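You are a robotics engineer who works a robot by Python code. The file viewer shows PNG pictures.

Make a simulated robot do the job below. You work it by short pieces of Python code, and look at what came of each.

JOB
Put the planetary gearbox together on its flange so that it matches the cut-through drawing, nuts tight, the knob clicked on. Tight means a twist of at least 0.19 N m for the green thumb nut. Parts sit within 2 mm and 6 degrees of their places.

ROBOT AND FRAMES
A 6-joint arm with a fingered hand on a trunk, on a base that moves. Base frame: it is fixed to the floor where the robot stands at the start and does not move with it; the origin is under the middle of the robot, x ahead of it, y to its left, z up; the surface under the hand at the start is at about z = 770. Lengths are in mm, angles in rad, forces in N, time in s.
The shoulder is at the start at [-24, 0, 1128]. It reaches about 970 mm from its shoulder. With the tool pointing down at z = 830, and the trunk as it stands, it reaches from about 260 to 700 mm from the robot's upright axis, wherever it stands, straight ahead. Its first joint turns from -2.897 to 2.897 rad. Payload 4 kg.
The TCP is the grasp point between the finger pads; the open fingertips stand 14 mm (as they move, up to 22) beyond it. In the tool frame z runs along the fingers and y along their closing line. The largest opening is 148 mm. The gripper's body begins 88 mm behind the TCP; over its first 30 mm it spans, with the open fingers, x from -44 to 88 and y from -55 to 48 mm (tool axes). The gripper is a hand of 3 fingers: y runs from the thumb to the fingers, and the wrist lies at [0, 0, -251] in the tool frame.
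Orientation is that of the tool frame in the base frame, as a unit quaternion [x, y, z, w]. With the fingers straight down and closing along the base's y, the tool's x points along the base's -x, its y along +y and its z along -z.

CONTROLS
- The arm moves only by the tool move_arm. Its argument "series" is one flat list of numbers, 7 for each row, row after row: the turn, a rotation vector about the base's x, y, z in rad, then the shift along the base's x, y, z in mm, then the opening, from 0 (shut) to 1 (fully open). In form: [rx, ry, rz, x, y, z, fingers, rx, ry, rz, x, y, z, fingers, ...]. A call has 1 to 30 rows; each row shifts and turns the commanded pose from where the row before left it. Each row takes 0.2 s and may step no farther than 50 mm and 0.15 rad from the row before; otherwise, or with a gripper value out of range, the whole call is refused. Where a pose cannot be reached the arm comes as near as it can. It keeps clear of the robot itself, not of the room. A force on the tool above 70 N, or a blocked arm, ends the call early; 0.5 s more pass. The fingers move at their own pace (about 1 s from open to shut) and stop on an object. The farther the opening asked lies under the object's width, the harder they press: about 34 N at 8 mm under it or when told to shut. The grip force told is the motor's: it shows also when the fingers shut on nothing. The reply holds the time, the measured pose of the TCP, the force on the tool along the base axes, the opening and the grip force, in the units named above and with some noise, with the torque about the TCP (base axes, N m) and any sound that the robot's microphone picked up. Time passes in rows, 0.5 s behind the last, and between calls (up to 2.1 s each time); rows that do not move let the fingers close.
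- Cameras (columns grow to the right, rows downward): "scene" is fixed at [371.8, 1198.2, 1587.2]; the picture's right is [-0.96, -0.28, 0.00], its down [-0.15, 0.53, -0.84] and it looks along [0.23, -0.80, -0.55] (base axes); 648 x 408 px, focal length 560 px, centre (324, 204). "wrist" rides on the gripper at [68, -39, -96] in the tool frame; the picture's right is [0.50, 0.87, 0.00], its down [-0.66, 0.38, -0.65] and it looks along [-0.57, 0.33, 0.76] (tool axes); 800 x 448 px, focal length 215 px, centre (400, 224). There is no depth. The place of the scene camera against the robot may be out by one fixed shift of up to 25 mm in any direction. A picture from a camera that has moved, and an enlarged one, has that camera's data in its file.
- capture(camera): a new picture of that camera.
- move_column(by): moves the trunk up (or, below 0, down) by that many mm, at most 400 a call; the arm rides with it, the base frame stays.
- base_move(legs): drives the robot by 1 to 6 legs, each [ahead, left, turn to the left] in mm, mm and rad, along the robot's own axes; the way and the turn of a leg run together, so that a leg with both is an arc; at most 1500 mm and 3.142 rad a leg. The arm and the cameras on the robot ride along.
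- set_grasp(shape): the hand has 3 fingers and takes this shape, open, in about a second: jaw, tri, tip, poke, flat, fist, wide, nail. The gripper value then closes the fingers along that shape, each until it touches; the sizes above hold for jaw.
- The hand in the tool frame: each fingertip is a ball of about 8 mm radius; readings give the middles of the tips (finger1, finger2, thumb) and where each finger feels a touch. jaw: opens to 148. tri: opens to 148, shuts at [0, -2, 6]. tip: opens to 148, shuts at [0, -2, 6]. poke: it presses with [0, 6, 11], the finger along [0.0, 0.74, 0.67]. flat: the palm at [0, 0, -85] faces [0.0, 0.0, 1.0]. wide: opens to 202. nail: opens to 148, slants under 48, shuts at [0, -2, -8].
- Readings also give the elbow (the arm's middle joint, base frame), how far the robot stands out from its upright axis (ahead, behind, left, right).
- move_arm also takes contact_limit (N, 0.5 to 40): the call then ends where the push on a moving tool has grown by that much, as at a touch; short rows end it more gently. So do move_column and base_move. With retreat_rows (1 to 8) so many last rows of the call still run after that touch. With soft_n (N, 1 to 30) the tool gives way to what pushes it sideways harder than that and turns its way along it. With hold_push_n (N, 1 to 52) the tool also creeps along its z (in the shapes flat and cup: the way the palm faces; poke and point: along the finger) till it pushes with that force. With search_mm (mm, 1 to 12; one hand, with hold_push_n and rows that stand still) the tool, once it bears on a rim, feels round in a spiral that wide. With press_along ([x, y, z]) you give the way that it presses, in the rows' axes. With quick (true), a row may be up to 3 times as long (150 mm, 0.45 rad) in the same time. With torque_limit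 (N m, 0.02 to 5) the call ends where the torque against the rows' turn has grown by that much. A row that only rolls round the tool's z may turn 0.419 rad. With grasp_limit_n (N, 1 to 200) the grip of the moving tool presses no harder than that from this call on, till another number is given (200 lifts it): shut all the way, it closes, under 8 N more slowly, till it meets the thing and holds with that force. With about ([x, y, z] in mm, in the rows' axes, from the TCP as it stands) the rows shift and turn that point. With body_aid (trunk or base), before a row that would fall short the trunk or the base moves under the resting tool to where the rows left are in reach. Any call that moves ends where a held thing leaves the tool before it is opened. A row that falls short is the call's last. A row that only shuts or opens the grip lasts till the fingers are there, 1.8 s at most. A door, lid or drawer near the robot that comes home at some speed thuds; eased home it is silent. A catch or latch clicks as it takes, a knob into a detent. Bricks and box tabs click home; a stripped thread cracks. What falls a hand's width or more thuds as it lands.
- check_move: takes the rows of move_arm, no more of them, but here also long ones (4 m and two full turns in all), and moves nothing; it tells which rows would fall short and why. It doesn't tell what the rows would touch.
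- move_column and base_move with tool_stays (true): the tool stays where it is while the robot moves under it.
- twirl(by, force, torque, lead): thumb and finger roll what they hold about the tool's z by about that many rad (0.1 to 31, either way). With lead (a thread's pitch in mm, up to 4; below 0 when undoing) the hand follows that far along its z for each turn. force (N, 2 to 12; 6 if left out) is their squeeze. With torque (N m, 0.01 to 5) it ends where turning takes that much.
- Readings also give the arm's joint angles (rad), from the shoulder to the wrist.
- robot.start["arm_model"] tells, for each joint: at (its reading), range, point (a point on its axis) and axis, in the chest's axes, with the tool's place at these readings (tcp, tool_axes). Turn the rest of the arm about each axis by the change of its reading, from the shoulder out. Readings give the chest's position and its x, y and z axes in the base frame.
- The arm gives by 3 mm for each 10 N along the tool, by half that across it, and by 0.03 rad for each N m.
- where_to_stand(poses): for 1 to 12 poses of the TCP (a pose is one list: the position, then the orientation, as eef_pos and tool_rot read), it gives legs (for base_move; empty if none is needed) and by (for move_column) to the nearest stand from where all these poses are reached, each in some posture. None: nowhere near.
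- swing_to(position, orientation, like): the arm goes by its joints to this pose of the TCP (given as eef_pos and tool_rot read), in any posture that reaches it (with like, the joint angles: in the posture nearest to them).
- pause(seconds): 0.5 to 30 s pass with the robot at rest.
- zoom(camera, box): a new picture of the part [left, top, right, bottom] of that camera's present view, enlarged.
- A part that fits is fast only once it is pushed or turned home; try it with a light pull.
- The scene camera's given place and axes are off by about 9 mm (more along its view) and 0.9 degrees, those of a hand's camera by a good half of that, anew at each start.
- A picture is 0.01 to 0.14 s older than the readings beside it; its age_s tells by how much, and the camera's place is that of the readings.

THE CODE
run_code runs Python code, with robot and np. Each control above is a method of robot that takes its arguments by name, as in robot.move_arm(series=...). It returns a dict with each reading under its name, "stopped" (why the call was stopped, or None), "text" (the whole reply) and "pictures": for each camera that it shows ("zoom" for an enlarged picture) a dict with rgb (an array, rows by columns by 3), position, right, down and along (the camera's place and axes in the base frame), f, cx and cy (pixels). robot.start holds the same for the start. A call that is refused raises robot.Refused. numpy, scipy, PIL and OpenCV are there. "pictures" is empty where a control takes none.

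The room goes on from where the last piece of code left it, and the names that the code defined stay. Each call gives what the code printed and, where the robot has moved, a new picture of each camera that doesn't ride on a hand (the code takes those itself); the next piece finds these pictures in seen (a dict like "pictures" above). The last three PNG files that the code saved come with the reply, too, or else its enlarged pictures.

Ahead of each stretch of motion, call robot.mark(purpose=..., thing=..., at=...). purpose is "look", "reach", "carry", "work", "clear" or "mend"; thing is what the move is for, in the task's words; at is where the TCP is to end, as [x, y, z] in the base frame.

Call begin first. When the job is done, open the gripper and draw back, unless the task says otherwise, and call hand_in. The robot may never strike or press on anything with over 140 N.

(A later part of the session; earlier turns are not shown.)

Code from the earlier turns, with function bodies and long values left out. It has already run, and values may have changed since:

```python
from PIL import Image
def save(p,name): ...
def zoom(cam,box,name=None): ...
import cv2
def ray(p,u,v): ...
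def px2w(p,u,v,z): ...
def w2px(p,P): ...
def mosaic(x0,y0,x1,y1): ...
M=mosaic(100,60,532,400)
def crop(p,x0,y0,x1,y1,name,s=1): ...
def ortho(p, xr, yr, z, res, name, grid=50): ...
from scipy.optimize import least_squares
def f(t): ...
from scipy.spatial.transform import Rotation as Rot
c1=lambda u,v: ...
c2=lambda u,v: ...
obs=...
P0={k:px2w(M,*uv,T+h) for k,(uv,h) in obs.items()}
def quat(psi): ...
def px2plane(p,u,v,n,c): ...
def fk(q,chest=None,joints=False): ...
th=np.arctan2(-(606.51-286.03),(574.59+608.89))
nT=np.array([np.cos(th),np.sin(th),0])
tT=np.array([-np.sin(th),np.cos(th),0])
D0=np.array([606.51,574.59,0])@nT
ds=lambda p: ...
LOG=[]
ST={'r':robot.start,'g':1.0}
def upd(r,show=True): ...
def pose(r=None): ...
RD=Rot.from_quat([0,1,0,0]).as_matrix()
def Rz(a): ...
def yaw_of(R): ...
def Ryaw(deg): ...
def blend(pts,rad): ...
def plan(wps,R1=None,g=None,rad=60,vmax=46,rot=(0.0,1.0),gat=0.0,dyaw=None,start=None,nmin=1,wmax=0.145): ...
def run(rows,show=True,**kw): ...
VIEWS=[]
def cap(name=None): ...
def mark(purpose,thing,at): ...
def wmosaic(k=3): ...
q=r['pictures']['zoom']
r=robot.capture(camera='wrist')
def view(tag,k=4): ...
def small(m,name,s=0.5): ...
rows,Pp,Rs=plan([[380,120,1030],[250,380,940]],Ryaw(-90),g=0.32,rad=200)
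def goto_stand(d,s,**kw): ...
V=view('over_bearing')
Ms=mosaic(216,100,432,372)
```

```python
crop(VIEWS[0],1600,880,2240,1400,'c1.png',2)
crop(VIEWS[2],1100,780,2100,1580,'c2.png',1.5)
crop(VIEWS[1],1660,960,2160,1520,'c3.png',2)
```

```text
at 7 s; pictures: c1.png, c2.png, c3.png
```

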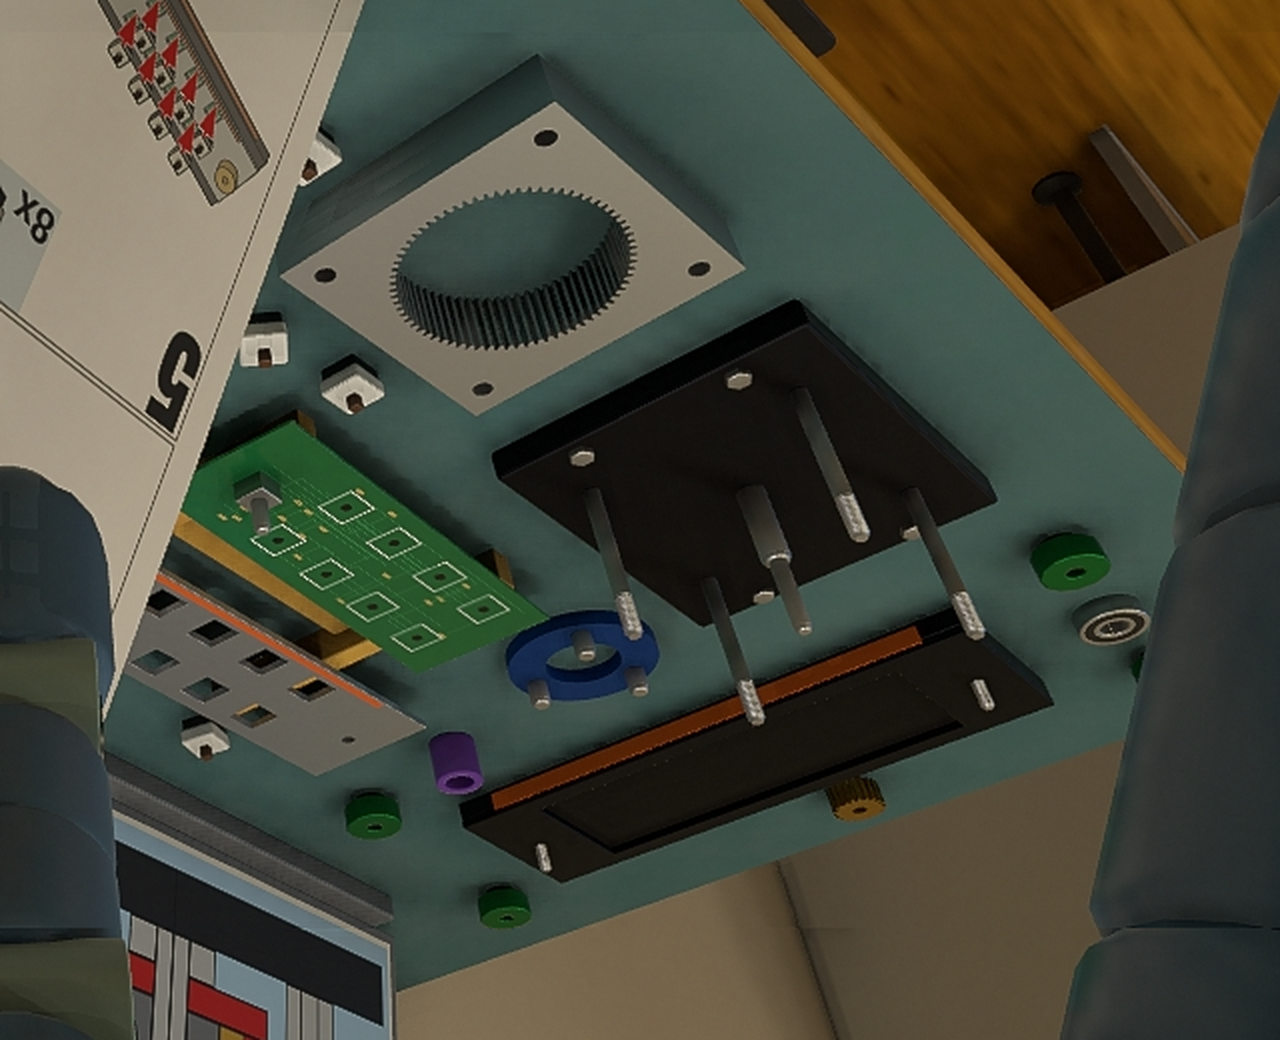

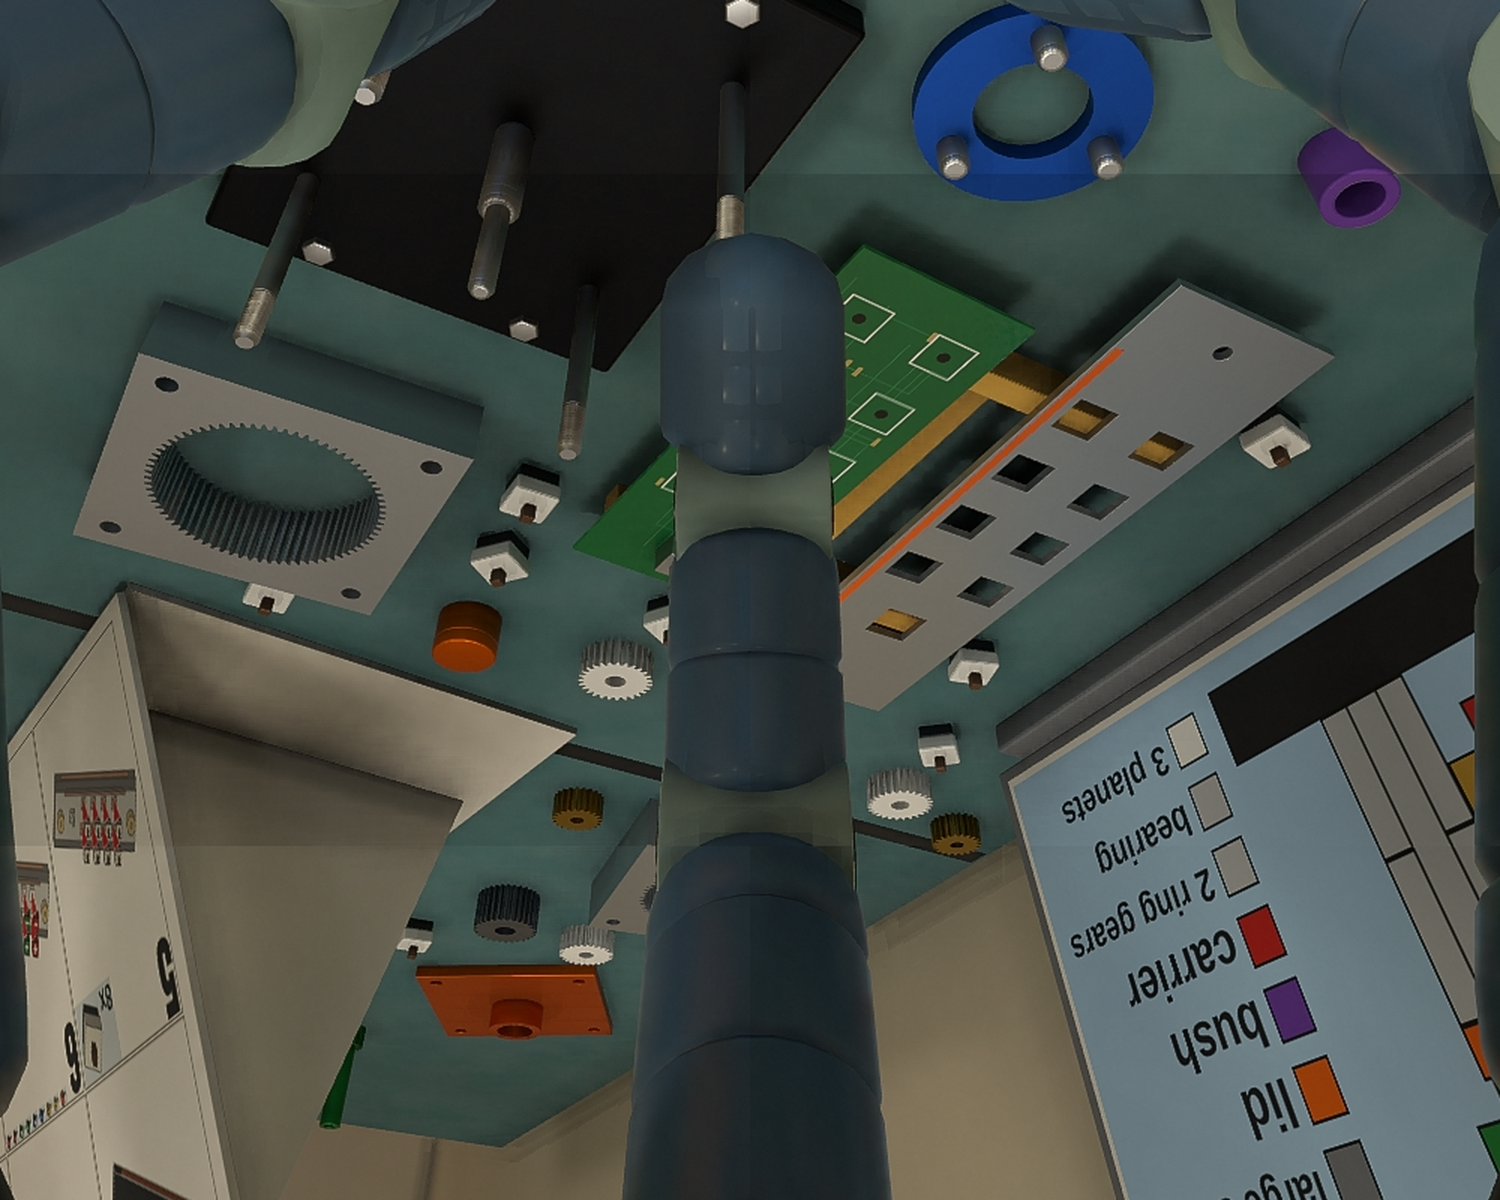

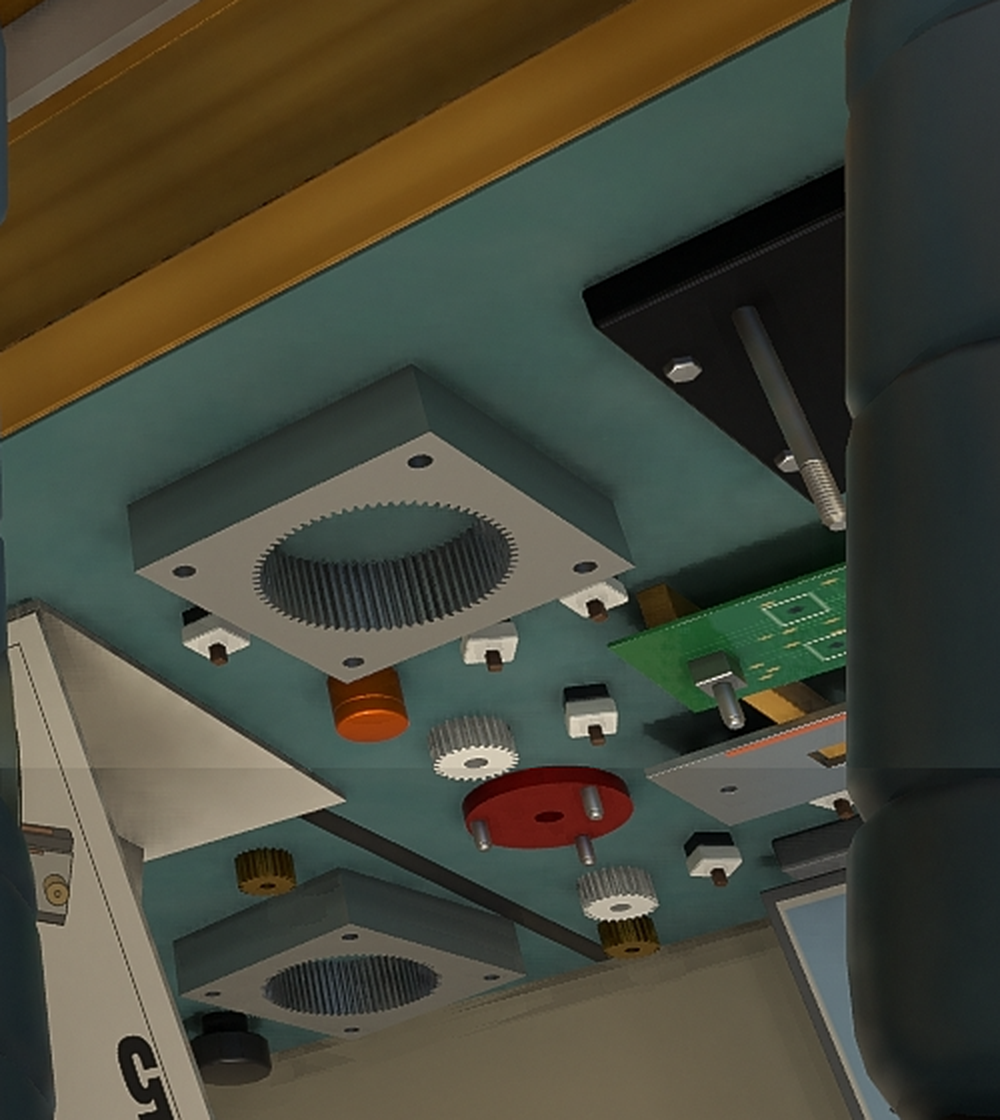

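```python
OBS=[]  # (view index or 'S', name, u, v, sigma)
def add(vi,d,f,sig=1.0):
    for k,uv in d.items():
        u,v=f(*uv); OBS.append((vi,k,u,v,sig))
for k,(uv,h) in obs.items(): OBS.append(('S',k,uv[0],uv[1],1.0))
add('S',{'hexBL':(923,225),'hexFL':(1063,283),'hexBR':(1099,47),'panelL':(592,23.5),'pin1':(798.5,430),'pin2':(335,216),'bp1':(726,197),'bp2':(684.5,138),'bp3':(788,140)},c1)
add('S',{'panelR':(292.5,684),'pcb1':(150,1078),'pcb2':(247,1121),'pcb3':(224,1018),'rp1':(407,620),'rp2':(344,546),'rp3':(498,553)},c2)
add(0,{'r1b':(545.5,138),'r1c':(699,269),'r1d':(482,389),'r1a':(325,275),'hexFR':(739,381),'hexBR':(582,458),'hexBL':(763,598),'studFR':(860,537),'studFL':(976,634),'studBR':(634,634),'studBL':(757,720),'shaft':(804,630),'nutA':(1076,573),'bearing':(1114,627),'gold1':(859,810),'nutC':(375,827),'nutD':(506,918),'bush':(460,781),'panelL':(348,740),'pcb1':(417,637),'pcb2':(484,609),'pcb3':(373,606),'bp1':(640,691),'bp2':(542,704),'bp3':(586,655)},lambda u,v:(u/2+1600,v/2+880))
add(2,{'r1c':(166.5,384.5),'r1d':(431,467),'r1a':(351,593.5),'r1b':(110,527),'hexFR':(317,253),'hexBR':(523,330),'hexBL':(743,12),'studFR':(245,341),'studBR':(568,453),'shaft':(481,292),'bush':(1360,199),'panelL':(1222,353),'pcb1':(943.5,358),'pcb2':(859,318.5),'pcb3':(881,414),'bp1':(1051,58),'bp2':(1108,170),'bp3':(954,170),'white1':(615,681),'white2':(899,805),'gold2':(577,820),'gold3':(956,845),'sun':(506,931),'white3':(585,955),'lid':(515,1031),'lidb':(579,981),'lida':(594,1029),'r2b':(613,922)},lambda u,v:(u/1.5+1100,v/1.5+780))
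add(2,{'bearing':(784,109),'nutA':(716.5,226),'gold1':(1103.5,149),'nutD':(1244.5,352)},lambda u,v:(u*2,v*2),1.5)
add(1,{'bearing':(1302.5,410),'nutB':(1397,374),'nutA':(1210.5,454.5),'gold1':(1437,468),'nutD':(1413.5,571),'nutC':(1265,608.5)},lambda u,v:(u*2,v*2),1.5)
add(1,{'r1c':(420,461),'r1d':(584,567.5),'r1a':(353,662),'r1b':(184,571),'hexFR':(682,371),'white1':(476,762),'red':(549,817),'gold2':(268,886),'white2':(621,907),'gold3':(632,950),'panelR':(728,790),'r2c':(349,937),'r2d':(491,977.5),'r2a':(351,1030),'r2b':(213,994),'rp1':(595,816),'rp2':(587,861),'rp3':(483,847)},lambda u,v:(u/2+1660,v/2+960))
CAL={'w':np.zeros(7),'s':np.zeros(7)}; DV={}
def corr(p,c,dv=None):
    A=np.stack([p['right'],p['down'],p['along']],1); U,_,Vt=np.linalg.svd(A); A=U@Vt
    pos=p['position']+A@c[3:6]; A=A@Rot.from_rotvec(c[:3]).as_matrix()
    if dv is not None: pos=pos+dv[3:]; A=Rot.from_rotvec(dv[:3]).as_matrix()@A
    q=dict(p); q.update(position=pos,right=A[:,0],down=A[:,1],along=A[:,2],f=p['f']*(1+c[6])); return q
cw=lambda p:corr(p,CAL['w']); cs=lambda p:corr(p,CAL['s'])
PTS=dict(P0)
def ba(sp=0.15,sr=0.0005,verbose=True,extra=None):
    cnt={}
    for o in OBS: cnt[o[1]]=cnt.get(o[1],0)+1
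    names=[k for k in cnt if cnt[k]>=2]; ix={k:i for i,k in enumerate(names)}
    vs=sorted({o[0] for o in OBS if o[0]!='S'})
    for k in names:
        if k not in PTS:
            o=[o for o in OBS if o[1]==k][0]; PTS[k]=px2w(cs(M) if o[0]=='S' else cw(VIEWS[o[0]]),o[2],o[3],785)
    G={v:[o for o in OBS if o[0]==v and o[1] in ix] for v in vs+['S']}
    GA={v:(np.array([ix[o[1]] for o in g]),np.array([o[2:4] for o in g]),np.array([o[4] for o in g])) for v,g in G.items() if g}
    nv=len(vs)
    def res(x,split=False):
        w,s=x[:7],x[7:14]; dv=x[14:14+6*nv].reshape(-1,6); X=x[14+6*nv:].reshape(-1,3); out={}
        for v,(ii,uv,sg) in GA.items():
            c=corr(M,s) if v=='S' else corr(VIEWS[v],w,dv[vs.index(v)])
            out[v]=(w2px(c,X[ii])-uv)/sg[:,None]
        if split: return out
        pr=[w/np.array([.01]*3+[5]*3+[.003]),s/np.array([.02]*3+[18]*3+[.003]),(dv/np.array([sr]*3+[sp]*3)).ravel()]
        if extra: pr.append(np.array(extra({k:X[i] for k,i in ix.items()},w)))
        return np.concatenate([o.ravel() for o in out.values()]+pr)
    x0=np.r_[CAL['w'],CAL['s'],np.zeros(6*nv),np.array([PTS[k] for k in names]).ravel()]
    sc=np.r_[[.001]*3,[1]*3,.001,[.001]*3,[1]*3,.001,np.tile([.001]*3+[1]*3,nv),np.ones(3*len(names))]
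    sol=least_squares(res,x0,x_scale=sc,loss='soft_l1',f_scale=2.0); x=sol.x
    CAL['w'],CAL['s']=x[:7],x[7:14]
    for i,v in enumerate(vs): DV[v]=x[14+6*i:20+6*i]
    for k,i in ix.items(): PTS[k]=x[14+6*nv+3*i:17+6*nv+3*i]
    sd=np.sqrt(np.diag(np.linalg.inv(sol.jac.T@sol.jac)))
    if verbose:
        k3=np.array([1000]*3+[1]*3+[1000])
        print('wrist',CAL['w']*k3,'+-',sd[:7]*k3); print('scene',CAL['s']*k3)
        for v,e in res(x,True).items():
            print(v,'rms %.2f'%np.sqrt((e**2).mean()),[(G[v][i][1],e[i].round(1)) for i in range(len(e)) if np.abs(e[i]).max()>2.5], DV[v]*k3[:6] if v!='S' else '')
    return names
names=ba()
for k in names: print(k,PTS[k],ds(PTS[k]))
```

```text
wrist [ 6.1  -3.16  3.77 -1.33  5.66  5.3  -0.74] +- [1.47 1.51 1.32 0.89 3.88 4.45 2.37]
scene [-6.71 -4.3  -1.21  9.07 -0.29 -7.84  0.32]
0 rms 0.26 [] [ 0.13 -0.02  0.03  0.    0.    0.02]
1 rms 0.44 [('nutC', array([0. , 2.5]))] [ 0.81  0.27  0.    0.    0.   -0.08]
2 rms 0.28 [] [-0.77  0.03 -0.04 -0.   -0.    0.06]
S rms 0.21 [] 
bearing [625.64 465.12 779.51] (47.1, 612.5)
nutA [602.61 408.4  785.64] (39.7, 551.7)
nutB [635.95 510.64 785.92] (45.1, 659.1)
nutC [895.73 308.2  785.83] (348.8, 531.6)
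nutD [941.08 422.88 785.66] (362.6, 654.2)
gold1 [779.94 490.8  782.64] (189.3, 677.6)
bush [836.32 306.67 791.12] (291.8, 514.6)
studFL [598.04 314.47 839.95] (59.8, 459.9)
studBL [674.83 293.66 840.19] (139.4, 459.8)
studFR [577.11 237.49 840.21] (59.7, 380.1)
shaft [626.15 265.53 838.73] (99.7, 420.0)
studBR [654.15 216.6  840.23] (139.6, 380.1)
red [765.65 -22.57 779.67] (309.7, 178.3)
white1 [702.8    5.8  783.35] (241.6, 189.3)
white2 [844.45 -66.59 783.65] (397.3, 156.4)
white3 [ 743.3  -279.4   783.07] (355.3, -75.4)
gold2 [ 709.96 -118.64  783.59] (281.0, 71.0)
gold3 [883.14 -98.5  783.7 ] (442.9, 135.8)
sun [ 696.28 -242.38  788.01] (300.2, -52.0)
lid [ 721.85 -382.44  790.71] (361.5, -180.5)
r1a [601.22  59.09 793.67] (129.6, 214.2)
r1b [523.56  78.27 793.58] (49.7, 212.4)
r1c [542.84 155.87 793.49] (48.0, 292.3)
r1d [620.33 136.67 793.52] (127.8, 294.1)
r2a [ 822.67 -207.75  794.38] (413.1, 14.5)
r2b [ 743.66 -201.24  794.04] (335.2, 0.1)
r2c [ 750.35 -121.94  793.93] (320.9, 78.4)
r2d [ 829.83 -128.45  794.17] (399.3, 92.9)
lida [ 772.17 -411.16  777.94] (417.6, -195.0)
lidb [ 749.36 -335.23  777.56] (375.7, -127.7)
hexBL [671.29 317.7  786.8 ] (129.7, 482.1)
hexBR [638.47 198.08 786.85] (129.3, 358.1)
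panelL [832.05 244.02 790.11] (304.1, 453.0)
bp1 [744.83 324.65 787.77] (198.8, 508.1)
bp2 [772.3  296.93 787.96] (232.6, 488.5)
bp3 [734.78 286.68 787.73] (199.1, 468.8)
panelR [779.62  44.6  790.41] (305.6, 246.8)
pcb1 [756.79 220.07 788.73] (237.7, 410.2)
pcb2 [728.28 229.43 788.69] (207.8, 411.8)
pcb3 [747.56 191.66 788.75] (236.2, 380.4)
rp1 [760.62   1.89 788.42] (298.4, 200.6)
rp2 [790.27 -31.7  787.49] (335.8, 176.0)
rp3 [747.07 -40.38 787.67] (296.4, 156.3)
hexFR [580.71 213.79 786.96] (69.4, 358.1)
at 7 s; pictures: none, as the robot has not moved
```

```python
THD=np.degrees(th)
mark('reach','bearing',[625.6,465.1,787])
rows,Pp,Rs=plan([[625.6,465.1,860],[625.6,465.1,815]],Ryaw(THD-100),g=0.255,rad=50,rot=(0,0.8))
run(rows); print(ST['r']['fingertips'])
V=view('bearing_pre'); small(V,'c2.png')
```

```text
t 8.8 pos [626.2 465.5 815.4] yaw -115.0 tilt(-0.22,0.13) F [-0.1, -0.3, -0.6] T [-0.04, -0.01, -0.04] gap 37.9 gf 0.0 stopped: None
    {"joints allow a turn about the tool's z of": [1.571, -4.363]}
[[22.3, 13.5, 6.1], [-23.6, 13.3, 6.3], [-0.2, -27.0, 5.8]]
at 9 s; pictures: scene, c2.png
```

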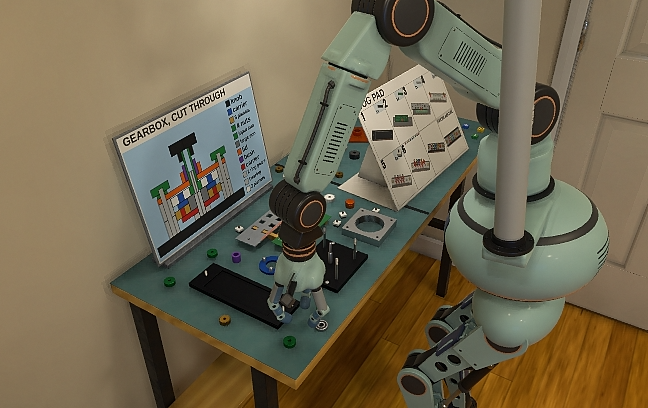

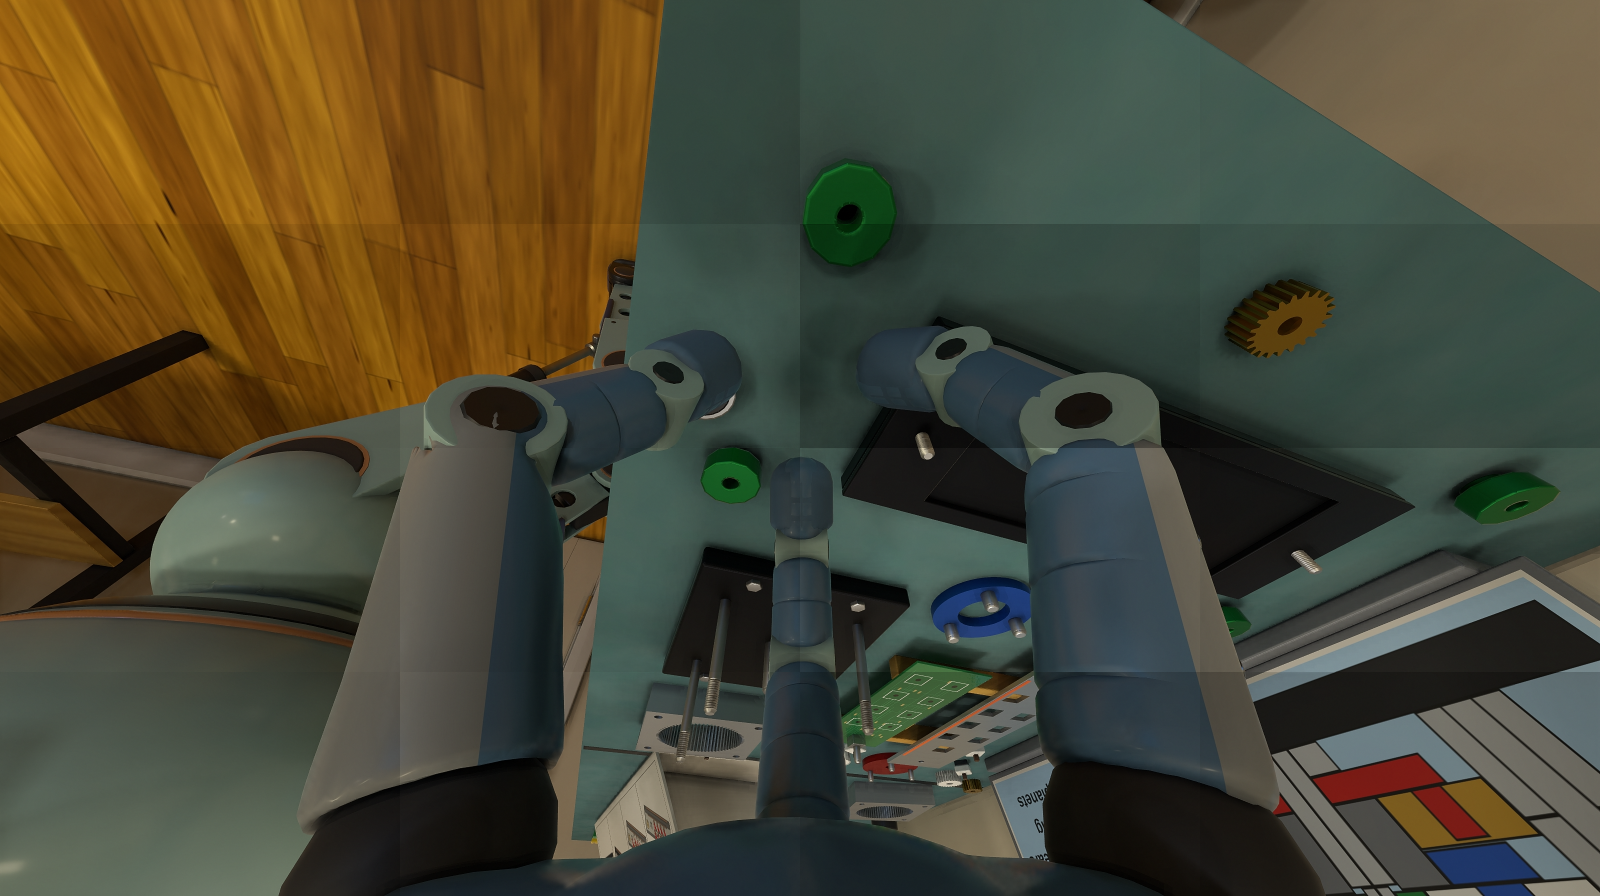

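```python
for V in VIEWS:
    p,R=pose(V['r']); print(V['tag'],V['position'],R.T@(V['position']-p),R.T@V['along'],R.T@V['right'],V['f'],V['cx'],V['cy'],V['spread'])
V=VIEWS[-1]
for k in ('bearing','nutB','nutA','gold1','nutD','hexBL','studFL','bp1'): print(k,w2px(cw(V),PTS[k])/2,w2px(V,PTS[k])/2)
p,R=pose()
for t in ST['r']['fingertips']: print(w2px(cw(V),p+R@np.array(t))/2,w2px(V,p+R@np.array(t))/2)
Ms=mosaic(216,236,432,372); small(Ms,'c1.png',1)
```

```text
start [ 299.  -224.8 1143.5] [ 66.32 -40.13 -96.3 ] [-0.57  0.33  0.76] [0.5  0.86 0.  ] 861.4 1600.0 896.0 [0. 0. 0.]
left [ 214.1  449.5 1038.2] [ 67.86 -36.54 -96.84] [-0.57  0.33  0.76] [0.5  0.87 0.  ] 861.4 1600.0 896.0 [0. 0. 0.]
over_bearing [ 629.9  483.9 1037.7] [ 69.   -37.41 -97.52] [-0.56  0.33  0.76] [ 0.5   0.87 -0.  ] 861.4 1600.0 896.0 [0. 0. 0.]
bearing_pre [620.7 543.3 911.5] [ 68.23 -38.3  -95.9 ] [-0.57  0.33  0.76] [ 0.5   0.87 -0.  ] 861.4 1600.0 896.0 [0. 0. 0.]
bearing [800.07 354.57] [795.26 371.26]
nutB [853.98 212.58] [846.35 240.89]
nutA [732.65 481.59] [729.95 491.23]
gold1 [1296.84  323.35] [1272.58  344.81]
nutD [1522.81  505.71] [1494.49  516.66]
hexBL [860.05 606.68] [854.35 610.57]
studFL [711.76 711.51] [709.14 713.17]
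bp1 [994.68 607.86] [985.56 612.1 ]
[887.35 364.61] [877.79 386.29]
[801.05 471.85] [795.66 485.14]
[713.3  363.32] [711.11 384.48]
at 9 s; pictures: c1.png
```

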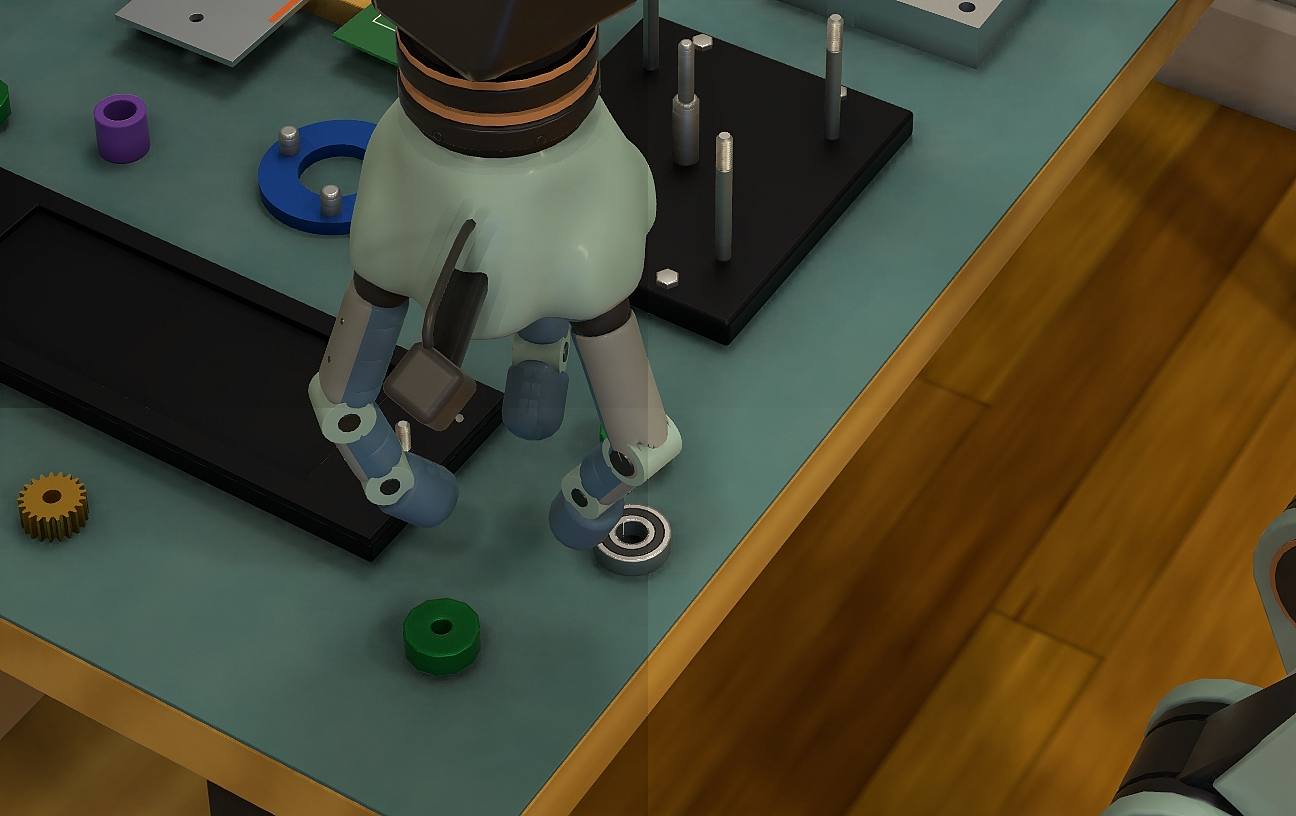

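```python
b=px2w(cs(Ms),632,531.5,779.5); print(b,ds(b))
for uv in ((900,360),(700,610)): print('edge',ds(px2w(cs(Ms),*uv,772.8)))
q=zoom('scene',[280,290,388,358],'z1.png')
for V in VIEWS:
    r=V['r']; p,R=pose(r); ch=(np.array(r['chest position']),np.array(r['chest axes']).T)
    pf,Rf=fk(np.array(r['joint angles']),ch)
    print(V['tag'],'fk-eef',pf-p,'cam-eef',V['position']-R@np.array([68,-39,-96])-p)
print(robot.check_move(series=[0,0,0,0,0,0,0.255])['text']); p,R=pose(); print([p+R@np.array(t) for t in ST['r']['fingertips']])
crop(VIEWS[3],1300,300,2000,1100,'c1.png',1.5)
crop(VIEWS[3],1250,1100,2150,1700,'c2.png',1.6)
```

```text
[591.76 448.64 779.5 ] (18.7, 587.7)
edge (-14.7, 463.1)
edge (-14.8, 600.0)
start fk-eef [0.74 0.33 0.49] cam-eef [ 1.68 -1.14  0.3 ]
left fk-eef [ 1.29  0.29 -0.78] cam-eef [ 2.46 -0.14  0.84]
over_bearing fk-eef [ 0.1  -0.46  0.82] cam-eef [1.8  0.56 1.52]
bearing_pre fk-eef [ 0.59 -0.2   0.52] cam-eef [ 0.73 -0.09 -0.1 ]
every row is in reach
fingertips at the last pose, as now bent (base frame): [[648.0, 480.0, 810.0], [628.0, 439.0, 810.0], [602.0, 477.0, 810.0]]
[array([647.84, 480.02, 809.25]), array([628.25, 438.5 , 809.03]), array([601.62, 476.74, 809.72])]
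at 9 s; pictures: scene, z1.png, c1.png, c2.png
```

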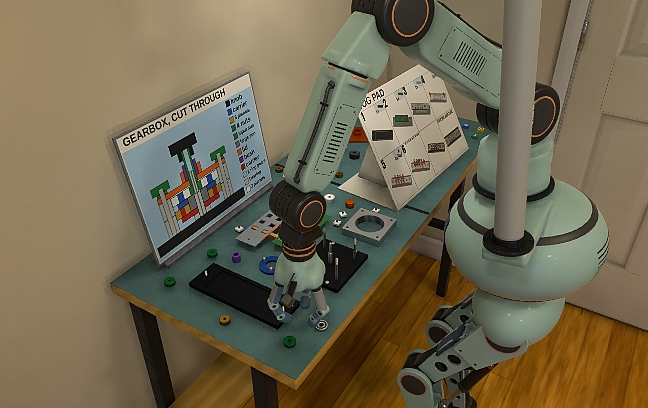

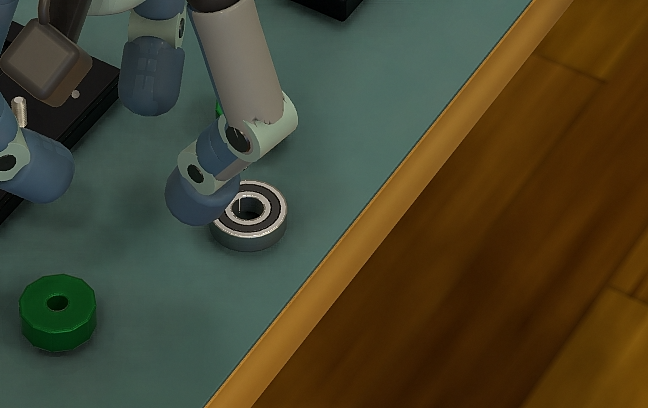

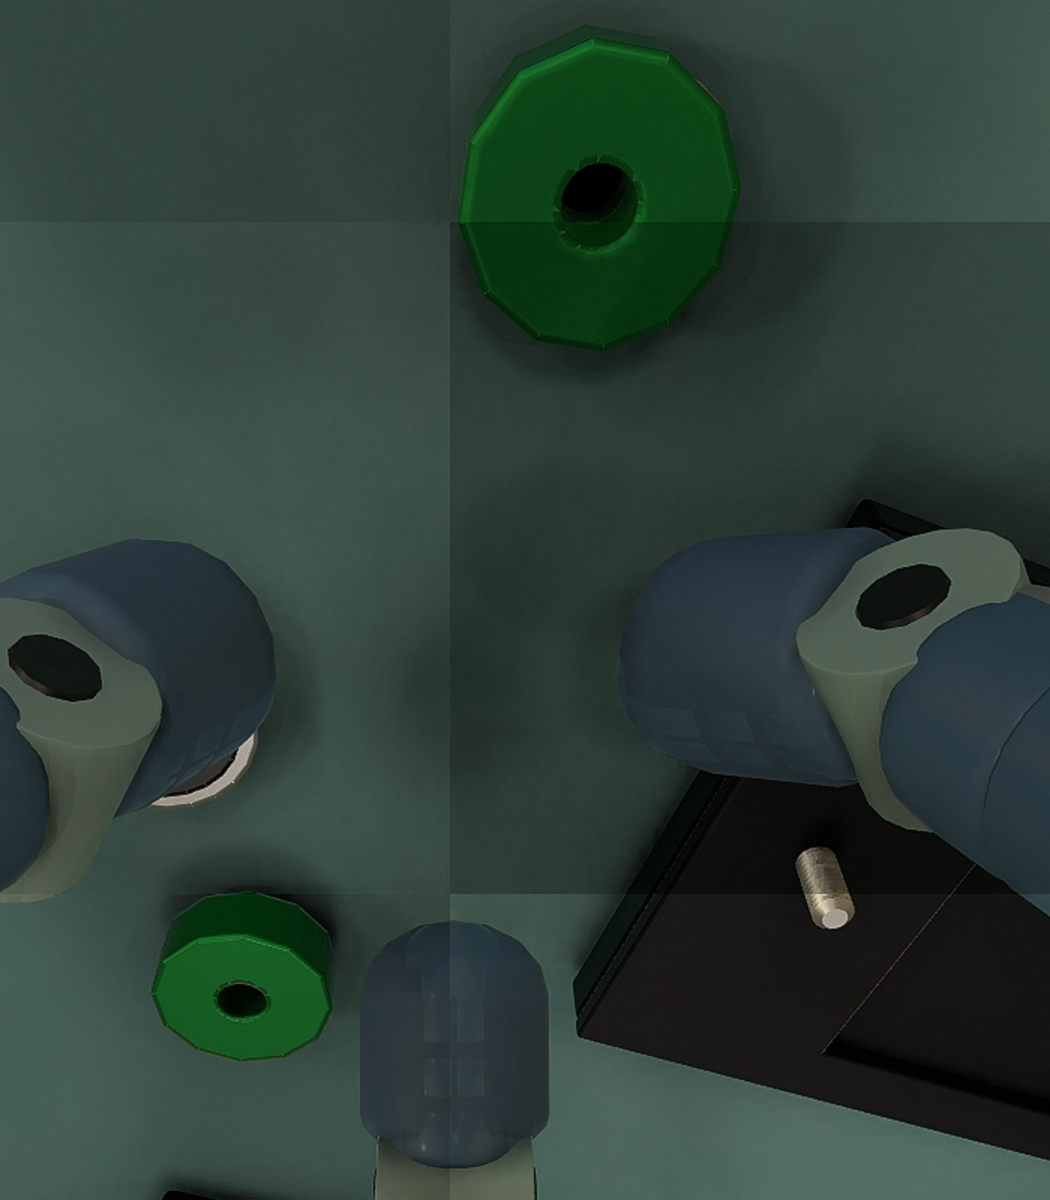

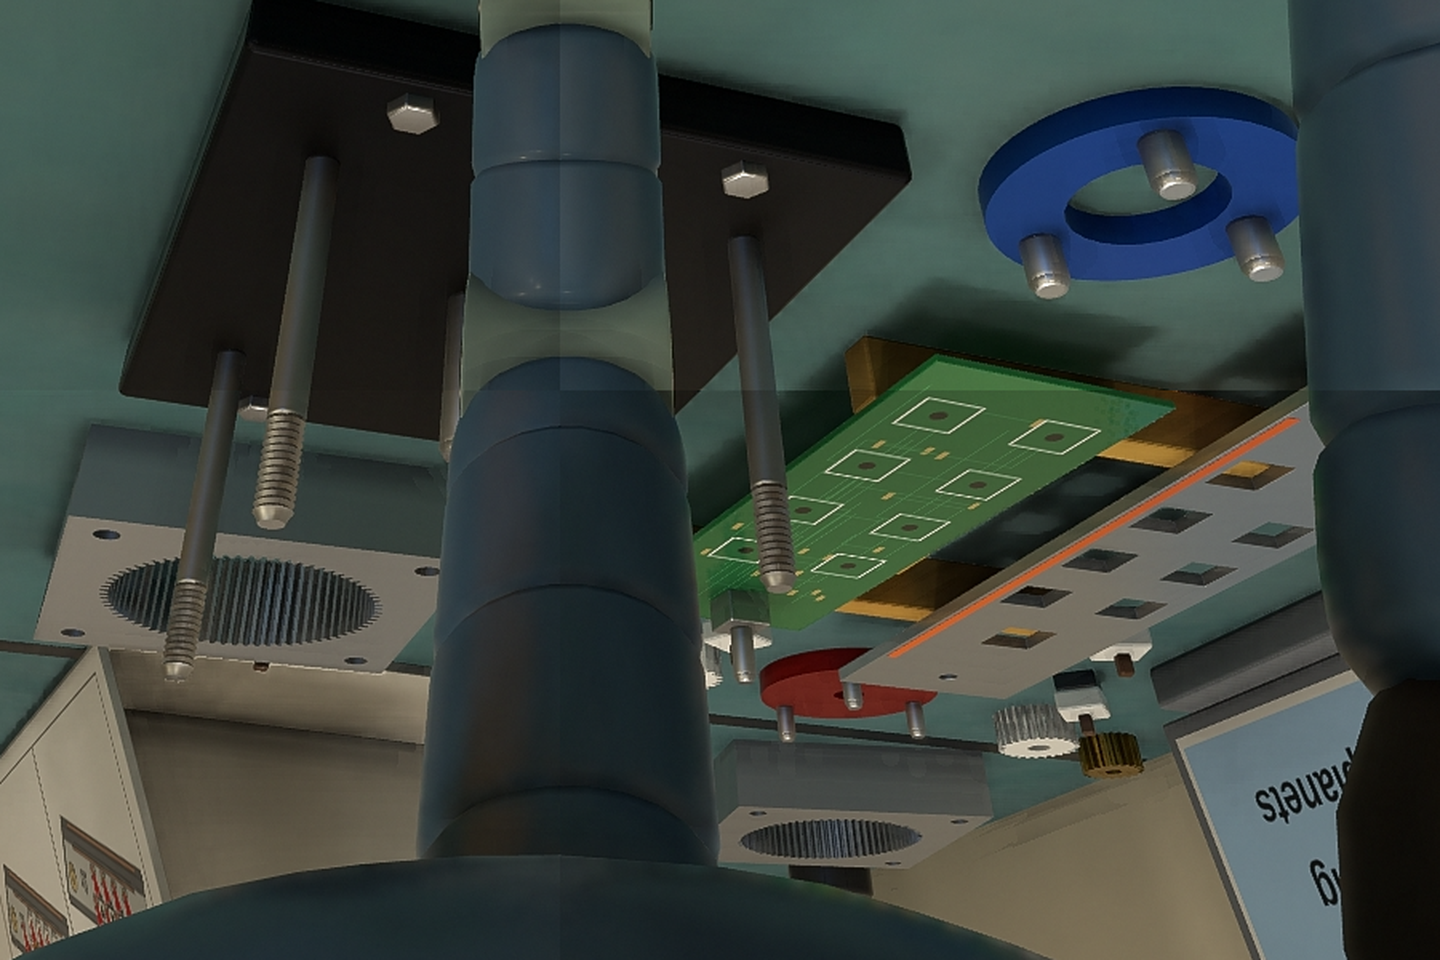

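```python
add(3,{'nutB':(598,206),'nutA':(241.5,1001),'pin1':(835,918.5)},lambda u,v:(u/1.5+1300,v/1.5+300))
add(3,{'hexFL':(413,120),'hexBL':(745,185),'studFL':(272,522),'studBL':(778,586),'studFR':(177,675),'bp1':(1177,189),'bp2':(1266,272),'bp3':(1051,290),'pcb1':(1054,437),'pcb2':(938,415.5),'pcb3':(978,484.5),'r1c':(106,535),'r1d':(428,571),'r1a':(356,660.5),'r1b':(73,632.5),'panelR':(948,677),'white2':(1039,748),'gold3':(1114,770),'r2c':(757,813),'r2d':(959,822),'r2a':(893,863)},lambda u,v:(u/1.6+1250,v/1.6+1100))
add(3,{'gold1':(1290,325.5),'nutD':(1517,506)},lambda u,v:(u*2,v*2),2)
names=ba()
print('loose'); names=ba(sp=1.0,sr=0.002)
for k in ('bearing','nutA','nutB','gold1','shaft','studFL','studBL','studFR','studBR','hexFL','bp1','red','sun'): print(k,PTS[k],ds(PTS[k]))
```

```text
wrist [ 3.99 -2.19  3.4  -1.63  4.69  3.48  3.02] +- [1.07 1.37 1.28 0.86 3.57 4.07 1.83]
scene [-5.97 -5.49 -2.01 10.89  0.45 -7.05 -0.6 ]
0 rms 0.38 [] [ 0.37  0.04  0.4  -0.01  0.03  0.05]
1 rms 0.47 [] [ 0.52  0.49 -0.31 -0.   -0.07 -0.1 ]
2 rms 0.30 [] [-1.35  0.57 -0.12 -0.16 -0.12  0.07]
3 rms 0.30 [] [ 0.23 -0.59  0.03  0.18  0.17 -0.03]
S rms 0.27 [] 
loose
wrist [ 5.86 -2.78  6.34 -0.89  3.96  3.84  0.81] +- [2.09 3.12 3.26 2.18 3.91 4.25 2.41]
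scene [-7.47 -3.63  0.51  8.56 -0.27 -7.95 -0.58]
0 rms 0.22 [] [ 0.54 -0.04  0.66  0.04  0.21  0.47]
1 rms 0.37 [] [ 1.28 -0.03  0.11 -0.15 -0.26 -0.65]
2 rms 0.26 [] [-1.41  1.12 -0.12 -0.26 -0.47  0.07]
3 rms 0.24 [] [ 0.52 -0.36 -0.92  0.4   0.52  0.08]
S rms 0.23 [] 
bearing [625.4  466.59 779.54] (46.5, 613.8)
nutA [602.31 409.91 785.52] (39.0, 553.1)
nutB [635.84 511.85 785.95] (44.7, 660.3)
gold1 [779.7  492.03 782.71] (188.7, 678.7)
shaft [625.6  266.95 838.51] (98.8, 421.2)
studFL [597.48 316.03 839.95] (58.9, 461.2)
studBL [674.35 294.94 840.04] (138.6, 460.9)
studFR [576.52 238.99 839.95] (58.8, 381.4)
studBR [653.55 217.82 839.9 ] (138.7, 381.1)
hexFL [612.98 335.14 786.83] (68.8, 483.7)
bp1 [744.42 325.98 787.89] (198.1, 509.2)
red [764.85 -21.78 778.99] (308.7, 178.9)
sun [ 694.76 -240.07  787.99] (298.1, -50.1)
at 9 s; pictures: none, as the robot has not moved
```

```python
b=px2w(cs(Ms),632,531.5,779.5); print(b)
mark('reach','bearing',[b[0],b[1],787])
rows,Pp,Rs=plan([[b[0],b[1],815],[b[0],b[1],800]],Ryaw(THD-140),rad=12,rot=(0,0.9))
run(rows); print(ST['r']['fingertips'])
def rpose(V):
    A=np.stack([V['right'],V['down'],V['along']],1); U,_,Vt=np.linalg.svd(A); A=U@Vt
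    R=A@AC.T; return V['position']-R@PC,R
_a=np.radians(30); _al=np.array([-0.5669,0.3259,0.7566]); _r=np.array([0.5,0.866,0]); 
AC=Rot.from_matrix([pose(V['r'])[1].T@np.stack([V['right'],V['down'],V['along']],1) for V in VIEWS]).mean().as_matrix(); PC=np.array([68,-39,-96.]); print(AC.round(4).tolist())
V=view('bearing_pre2'); crop(V,1000,200,2200,1200,'c2.png'); print(rpose(V)[0])
```

```text
[591.49 450.17 779.5 ]
t 10.8 pos [590.6 449.3 799.7] yaw -155.0 tilt(0.05,-0.22) F [0.8, 0.3, -0.1] T [-0.01, -0.01, 0.01] gap 37.9 gf 0.2 stopped: None
    {"joints allow a turn about the tool's z of": [0.698, -5.236]}
[[22.3, 13.5, 6.1], [-23.6, 13.3, 6.3], [-0.2, -27.0, 5.8]]
[[0.5011, -0.6552, -0.5654], [0.8654, 0.3793, 0.3274], [-0.0001, -0.6534, 0.757]]
[590.58 449.97 801.04]
at 11 s; pictures: scene, c2.png
```

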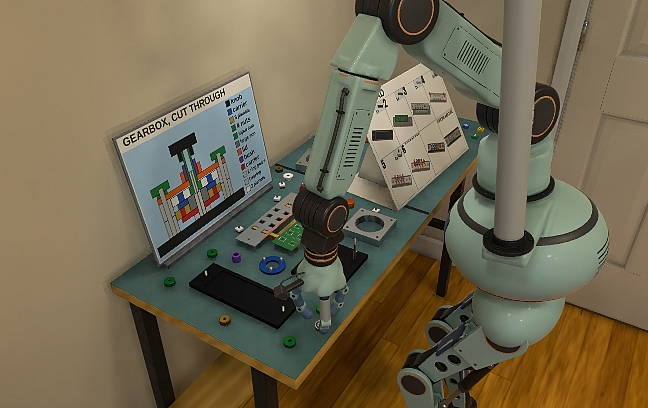

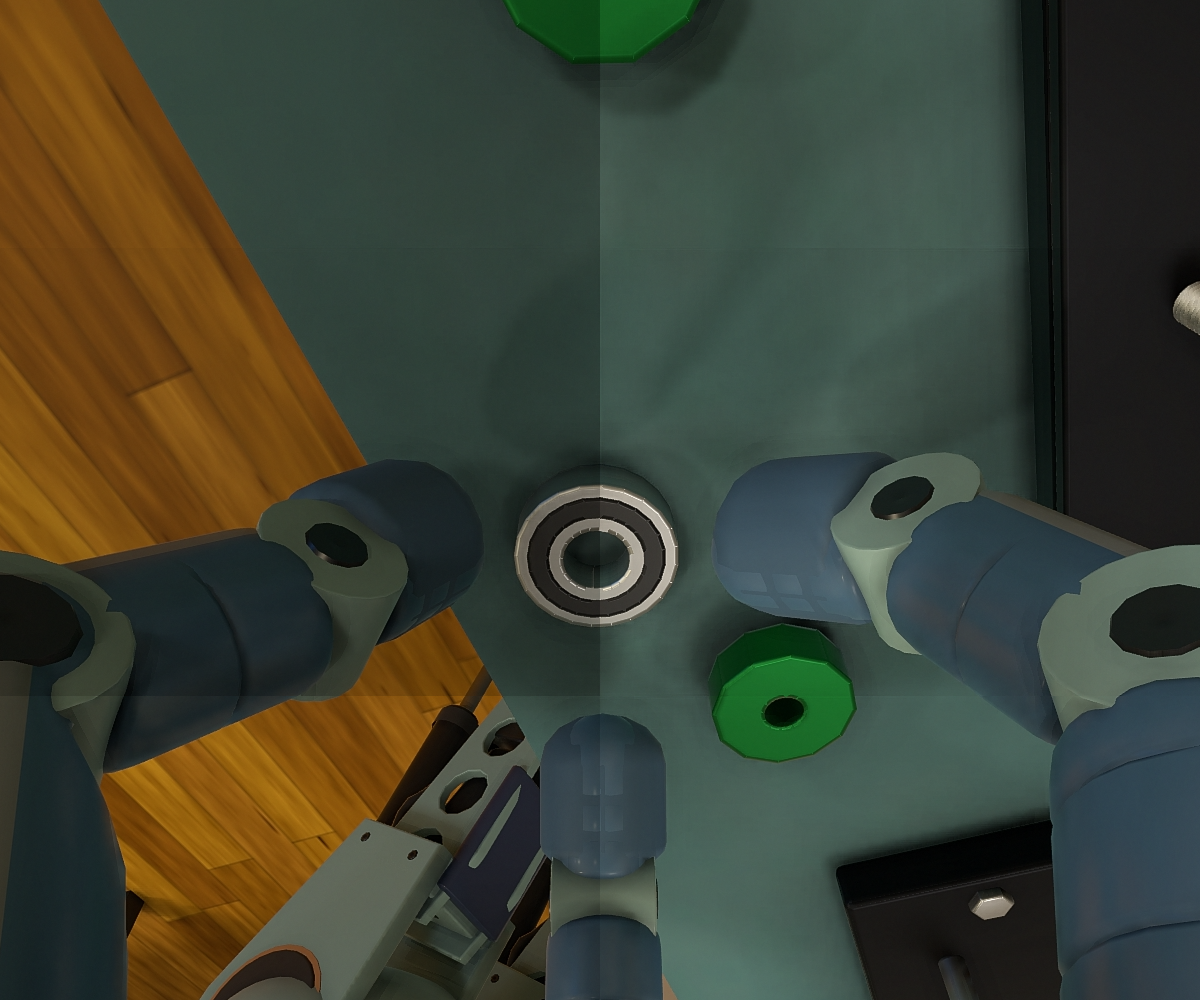

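```python
from scipy.ndimage import map_coordinates, gaussian_filter1d
def samp(c,P):
    uv=w2px(c,P).astype(np.float32); return cv2.remap(c['rgb'],uv[...,0]-0.5,uv[...,1]-0.5,cv2.INTER_LINEAR).astype(float)
def fitcircle(c,P,r,w=1.5,ang=None,sign=0,it=3,fixr=False,Rp=None,ret=False):
    P=np.array(P,float); Rp=np.eye(3) if Rp is None else Rp
    a=np.radians(np.arange(0,360,3.) if ang is None else np.asarray(ang,float)); E=np.stack([np.cos(a),np.sin(a),0*a],1)@Rp.T
    for k in range(it):
        rr=np.arange(r-w-0.3,r+w+0.3,0.04)
        I=gaussian_filter1d(samp(c,P+E[:,None,:]*rr[None,:,None]),2.5,axis=1); Gd=np.gradient(I,axis=1)
        g=np.linalg.norm(Gd,axis=2) if sign==0 else sign*Gd.sum(2)
        g[:,:7]=0; g[:,-7:]=0; j=g.argmax(1); re=rr[j]; wt=np.clip(g.max(1)/np.median(g.max(1)),0,1)
        xy=np.stack([np.cos(a)*re,np.sin(a)*re],1)
        fn=lambda x:wt*(np.linalg.norm(xy-x[:2],axis=1)-(r if fixr else x[2]))
        s=least_squares(fn,[0,0,r],loss='cauchy',f_scale=0.08); P=P+Rp@np.r_[s.x[:2],0]; r=r if fixr else s.x[2]; w=max(0.4,w*0.6)
    q=float(np.mean(np.abs(s.fun)<0.12))
    return P,round(float(r),2),round(q,2)
c=cw(V); g0=px2w(c,1596,759,779.5)
for r_ in (13,11,7.5,5.3): print(fitcircle(c,g0,r_,w=0.8))
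print(rpose(V)[0])
r=run([[0,0,0,0.4,0.4,-4,ST['g']]]*2+[[0,0,0,0,0,-2,ST['g']]]*6,contact_limit=2.5); print(r['text'])
V=view('bearing_touch'); crop(V,1000,400,2200,1200,'c2.png'); print(rpose(V)[0])
```

```text
(array([589.99, 451.72, 779.5 ]), 12.62, 0.77)
(array([590.06, 451.4 , 779.5 ]), 10.92, 1.0)
(array([590.07, 451.4 , 779.5 ]), 7.47, 1.0)
(array([589.98, 451.71, 779.5 ]), 5.46, 0.68)
[590.58 449.97 801.04]
t 12.8 pos [594.3 449.7 785.7] yaw -155.0 tilt(0.14,-0.09) F [0.4, -0.5, 1.0] T [0.02, 0.0, -0.02] gap 38.5 gf 0.0 stopped: stopped in row 8: the force on the tool changed by as much as was asked; the commanded pose now lies on the row's line, as far along as the tool got
    {'touch': [None, None, [0.2, -29.2, 14.8]], "joints allow a turn about the tool's z of": [0.698, -5.236], 'stopped in row 8': "the force on the tool changed by as much as was asked; the commanded pose now lies on the row's line, as far along as the tool got"}
time: 12.8
eef_pos: [594.3, 449.7, 785.7]
tool_rot: [0.976, 0.216, 0.001, 0.001]
contact_force: [0.4, -0.5, 1.0]
wrist_torque: [0.02, 0.0, -0.02]
finger_gap: 38.5
grasp_force: 0.0
shape: tip
fingertips: [[22.3, 13.5, 6.1], [-23.6, 13.3, 6.3], [-0.2, -27.0, 5.8]]
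touch: [-, -, [0.2, -29.2, 14.8]]
joint angles: [-1.079, 0.787, 0.0, 1.948, -0.335, 0.365, 2.265]
elbow: [511.7, 318.0, 1348.2]
joints allow a turn about the tool's z of: [0.698, -5.236]
trunk travel left (down, up): [-278.0, 39.0]
robot x, y, heading: [308.8, 106.2, -0.255]
stands out: [260.0, 276.0, 512.0, 260.0]
chest position: [256.7, 116.7, 1131.9]
chest axes: [[0.9585, -0.2541, -0.1293], [0.2563, 0.9666, 0.0001], [0.125, -0.0332, 0.9916]]
stopped in row 8: the force on the tool changed by as much as was asked; the commanded pose now lies on the row's line, as far along as the tool got
[593.57 451.43 786.04]
at 13 s; pictures: scene, c2.png
```

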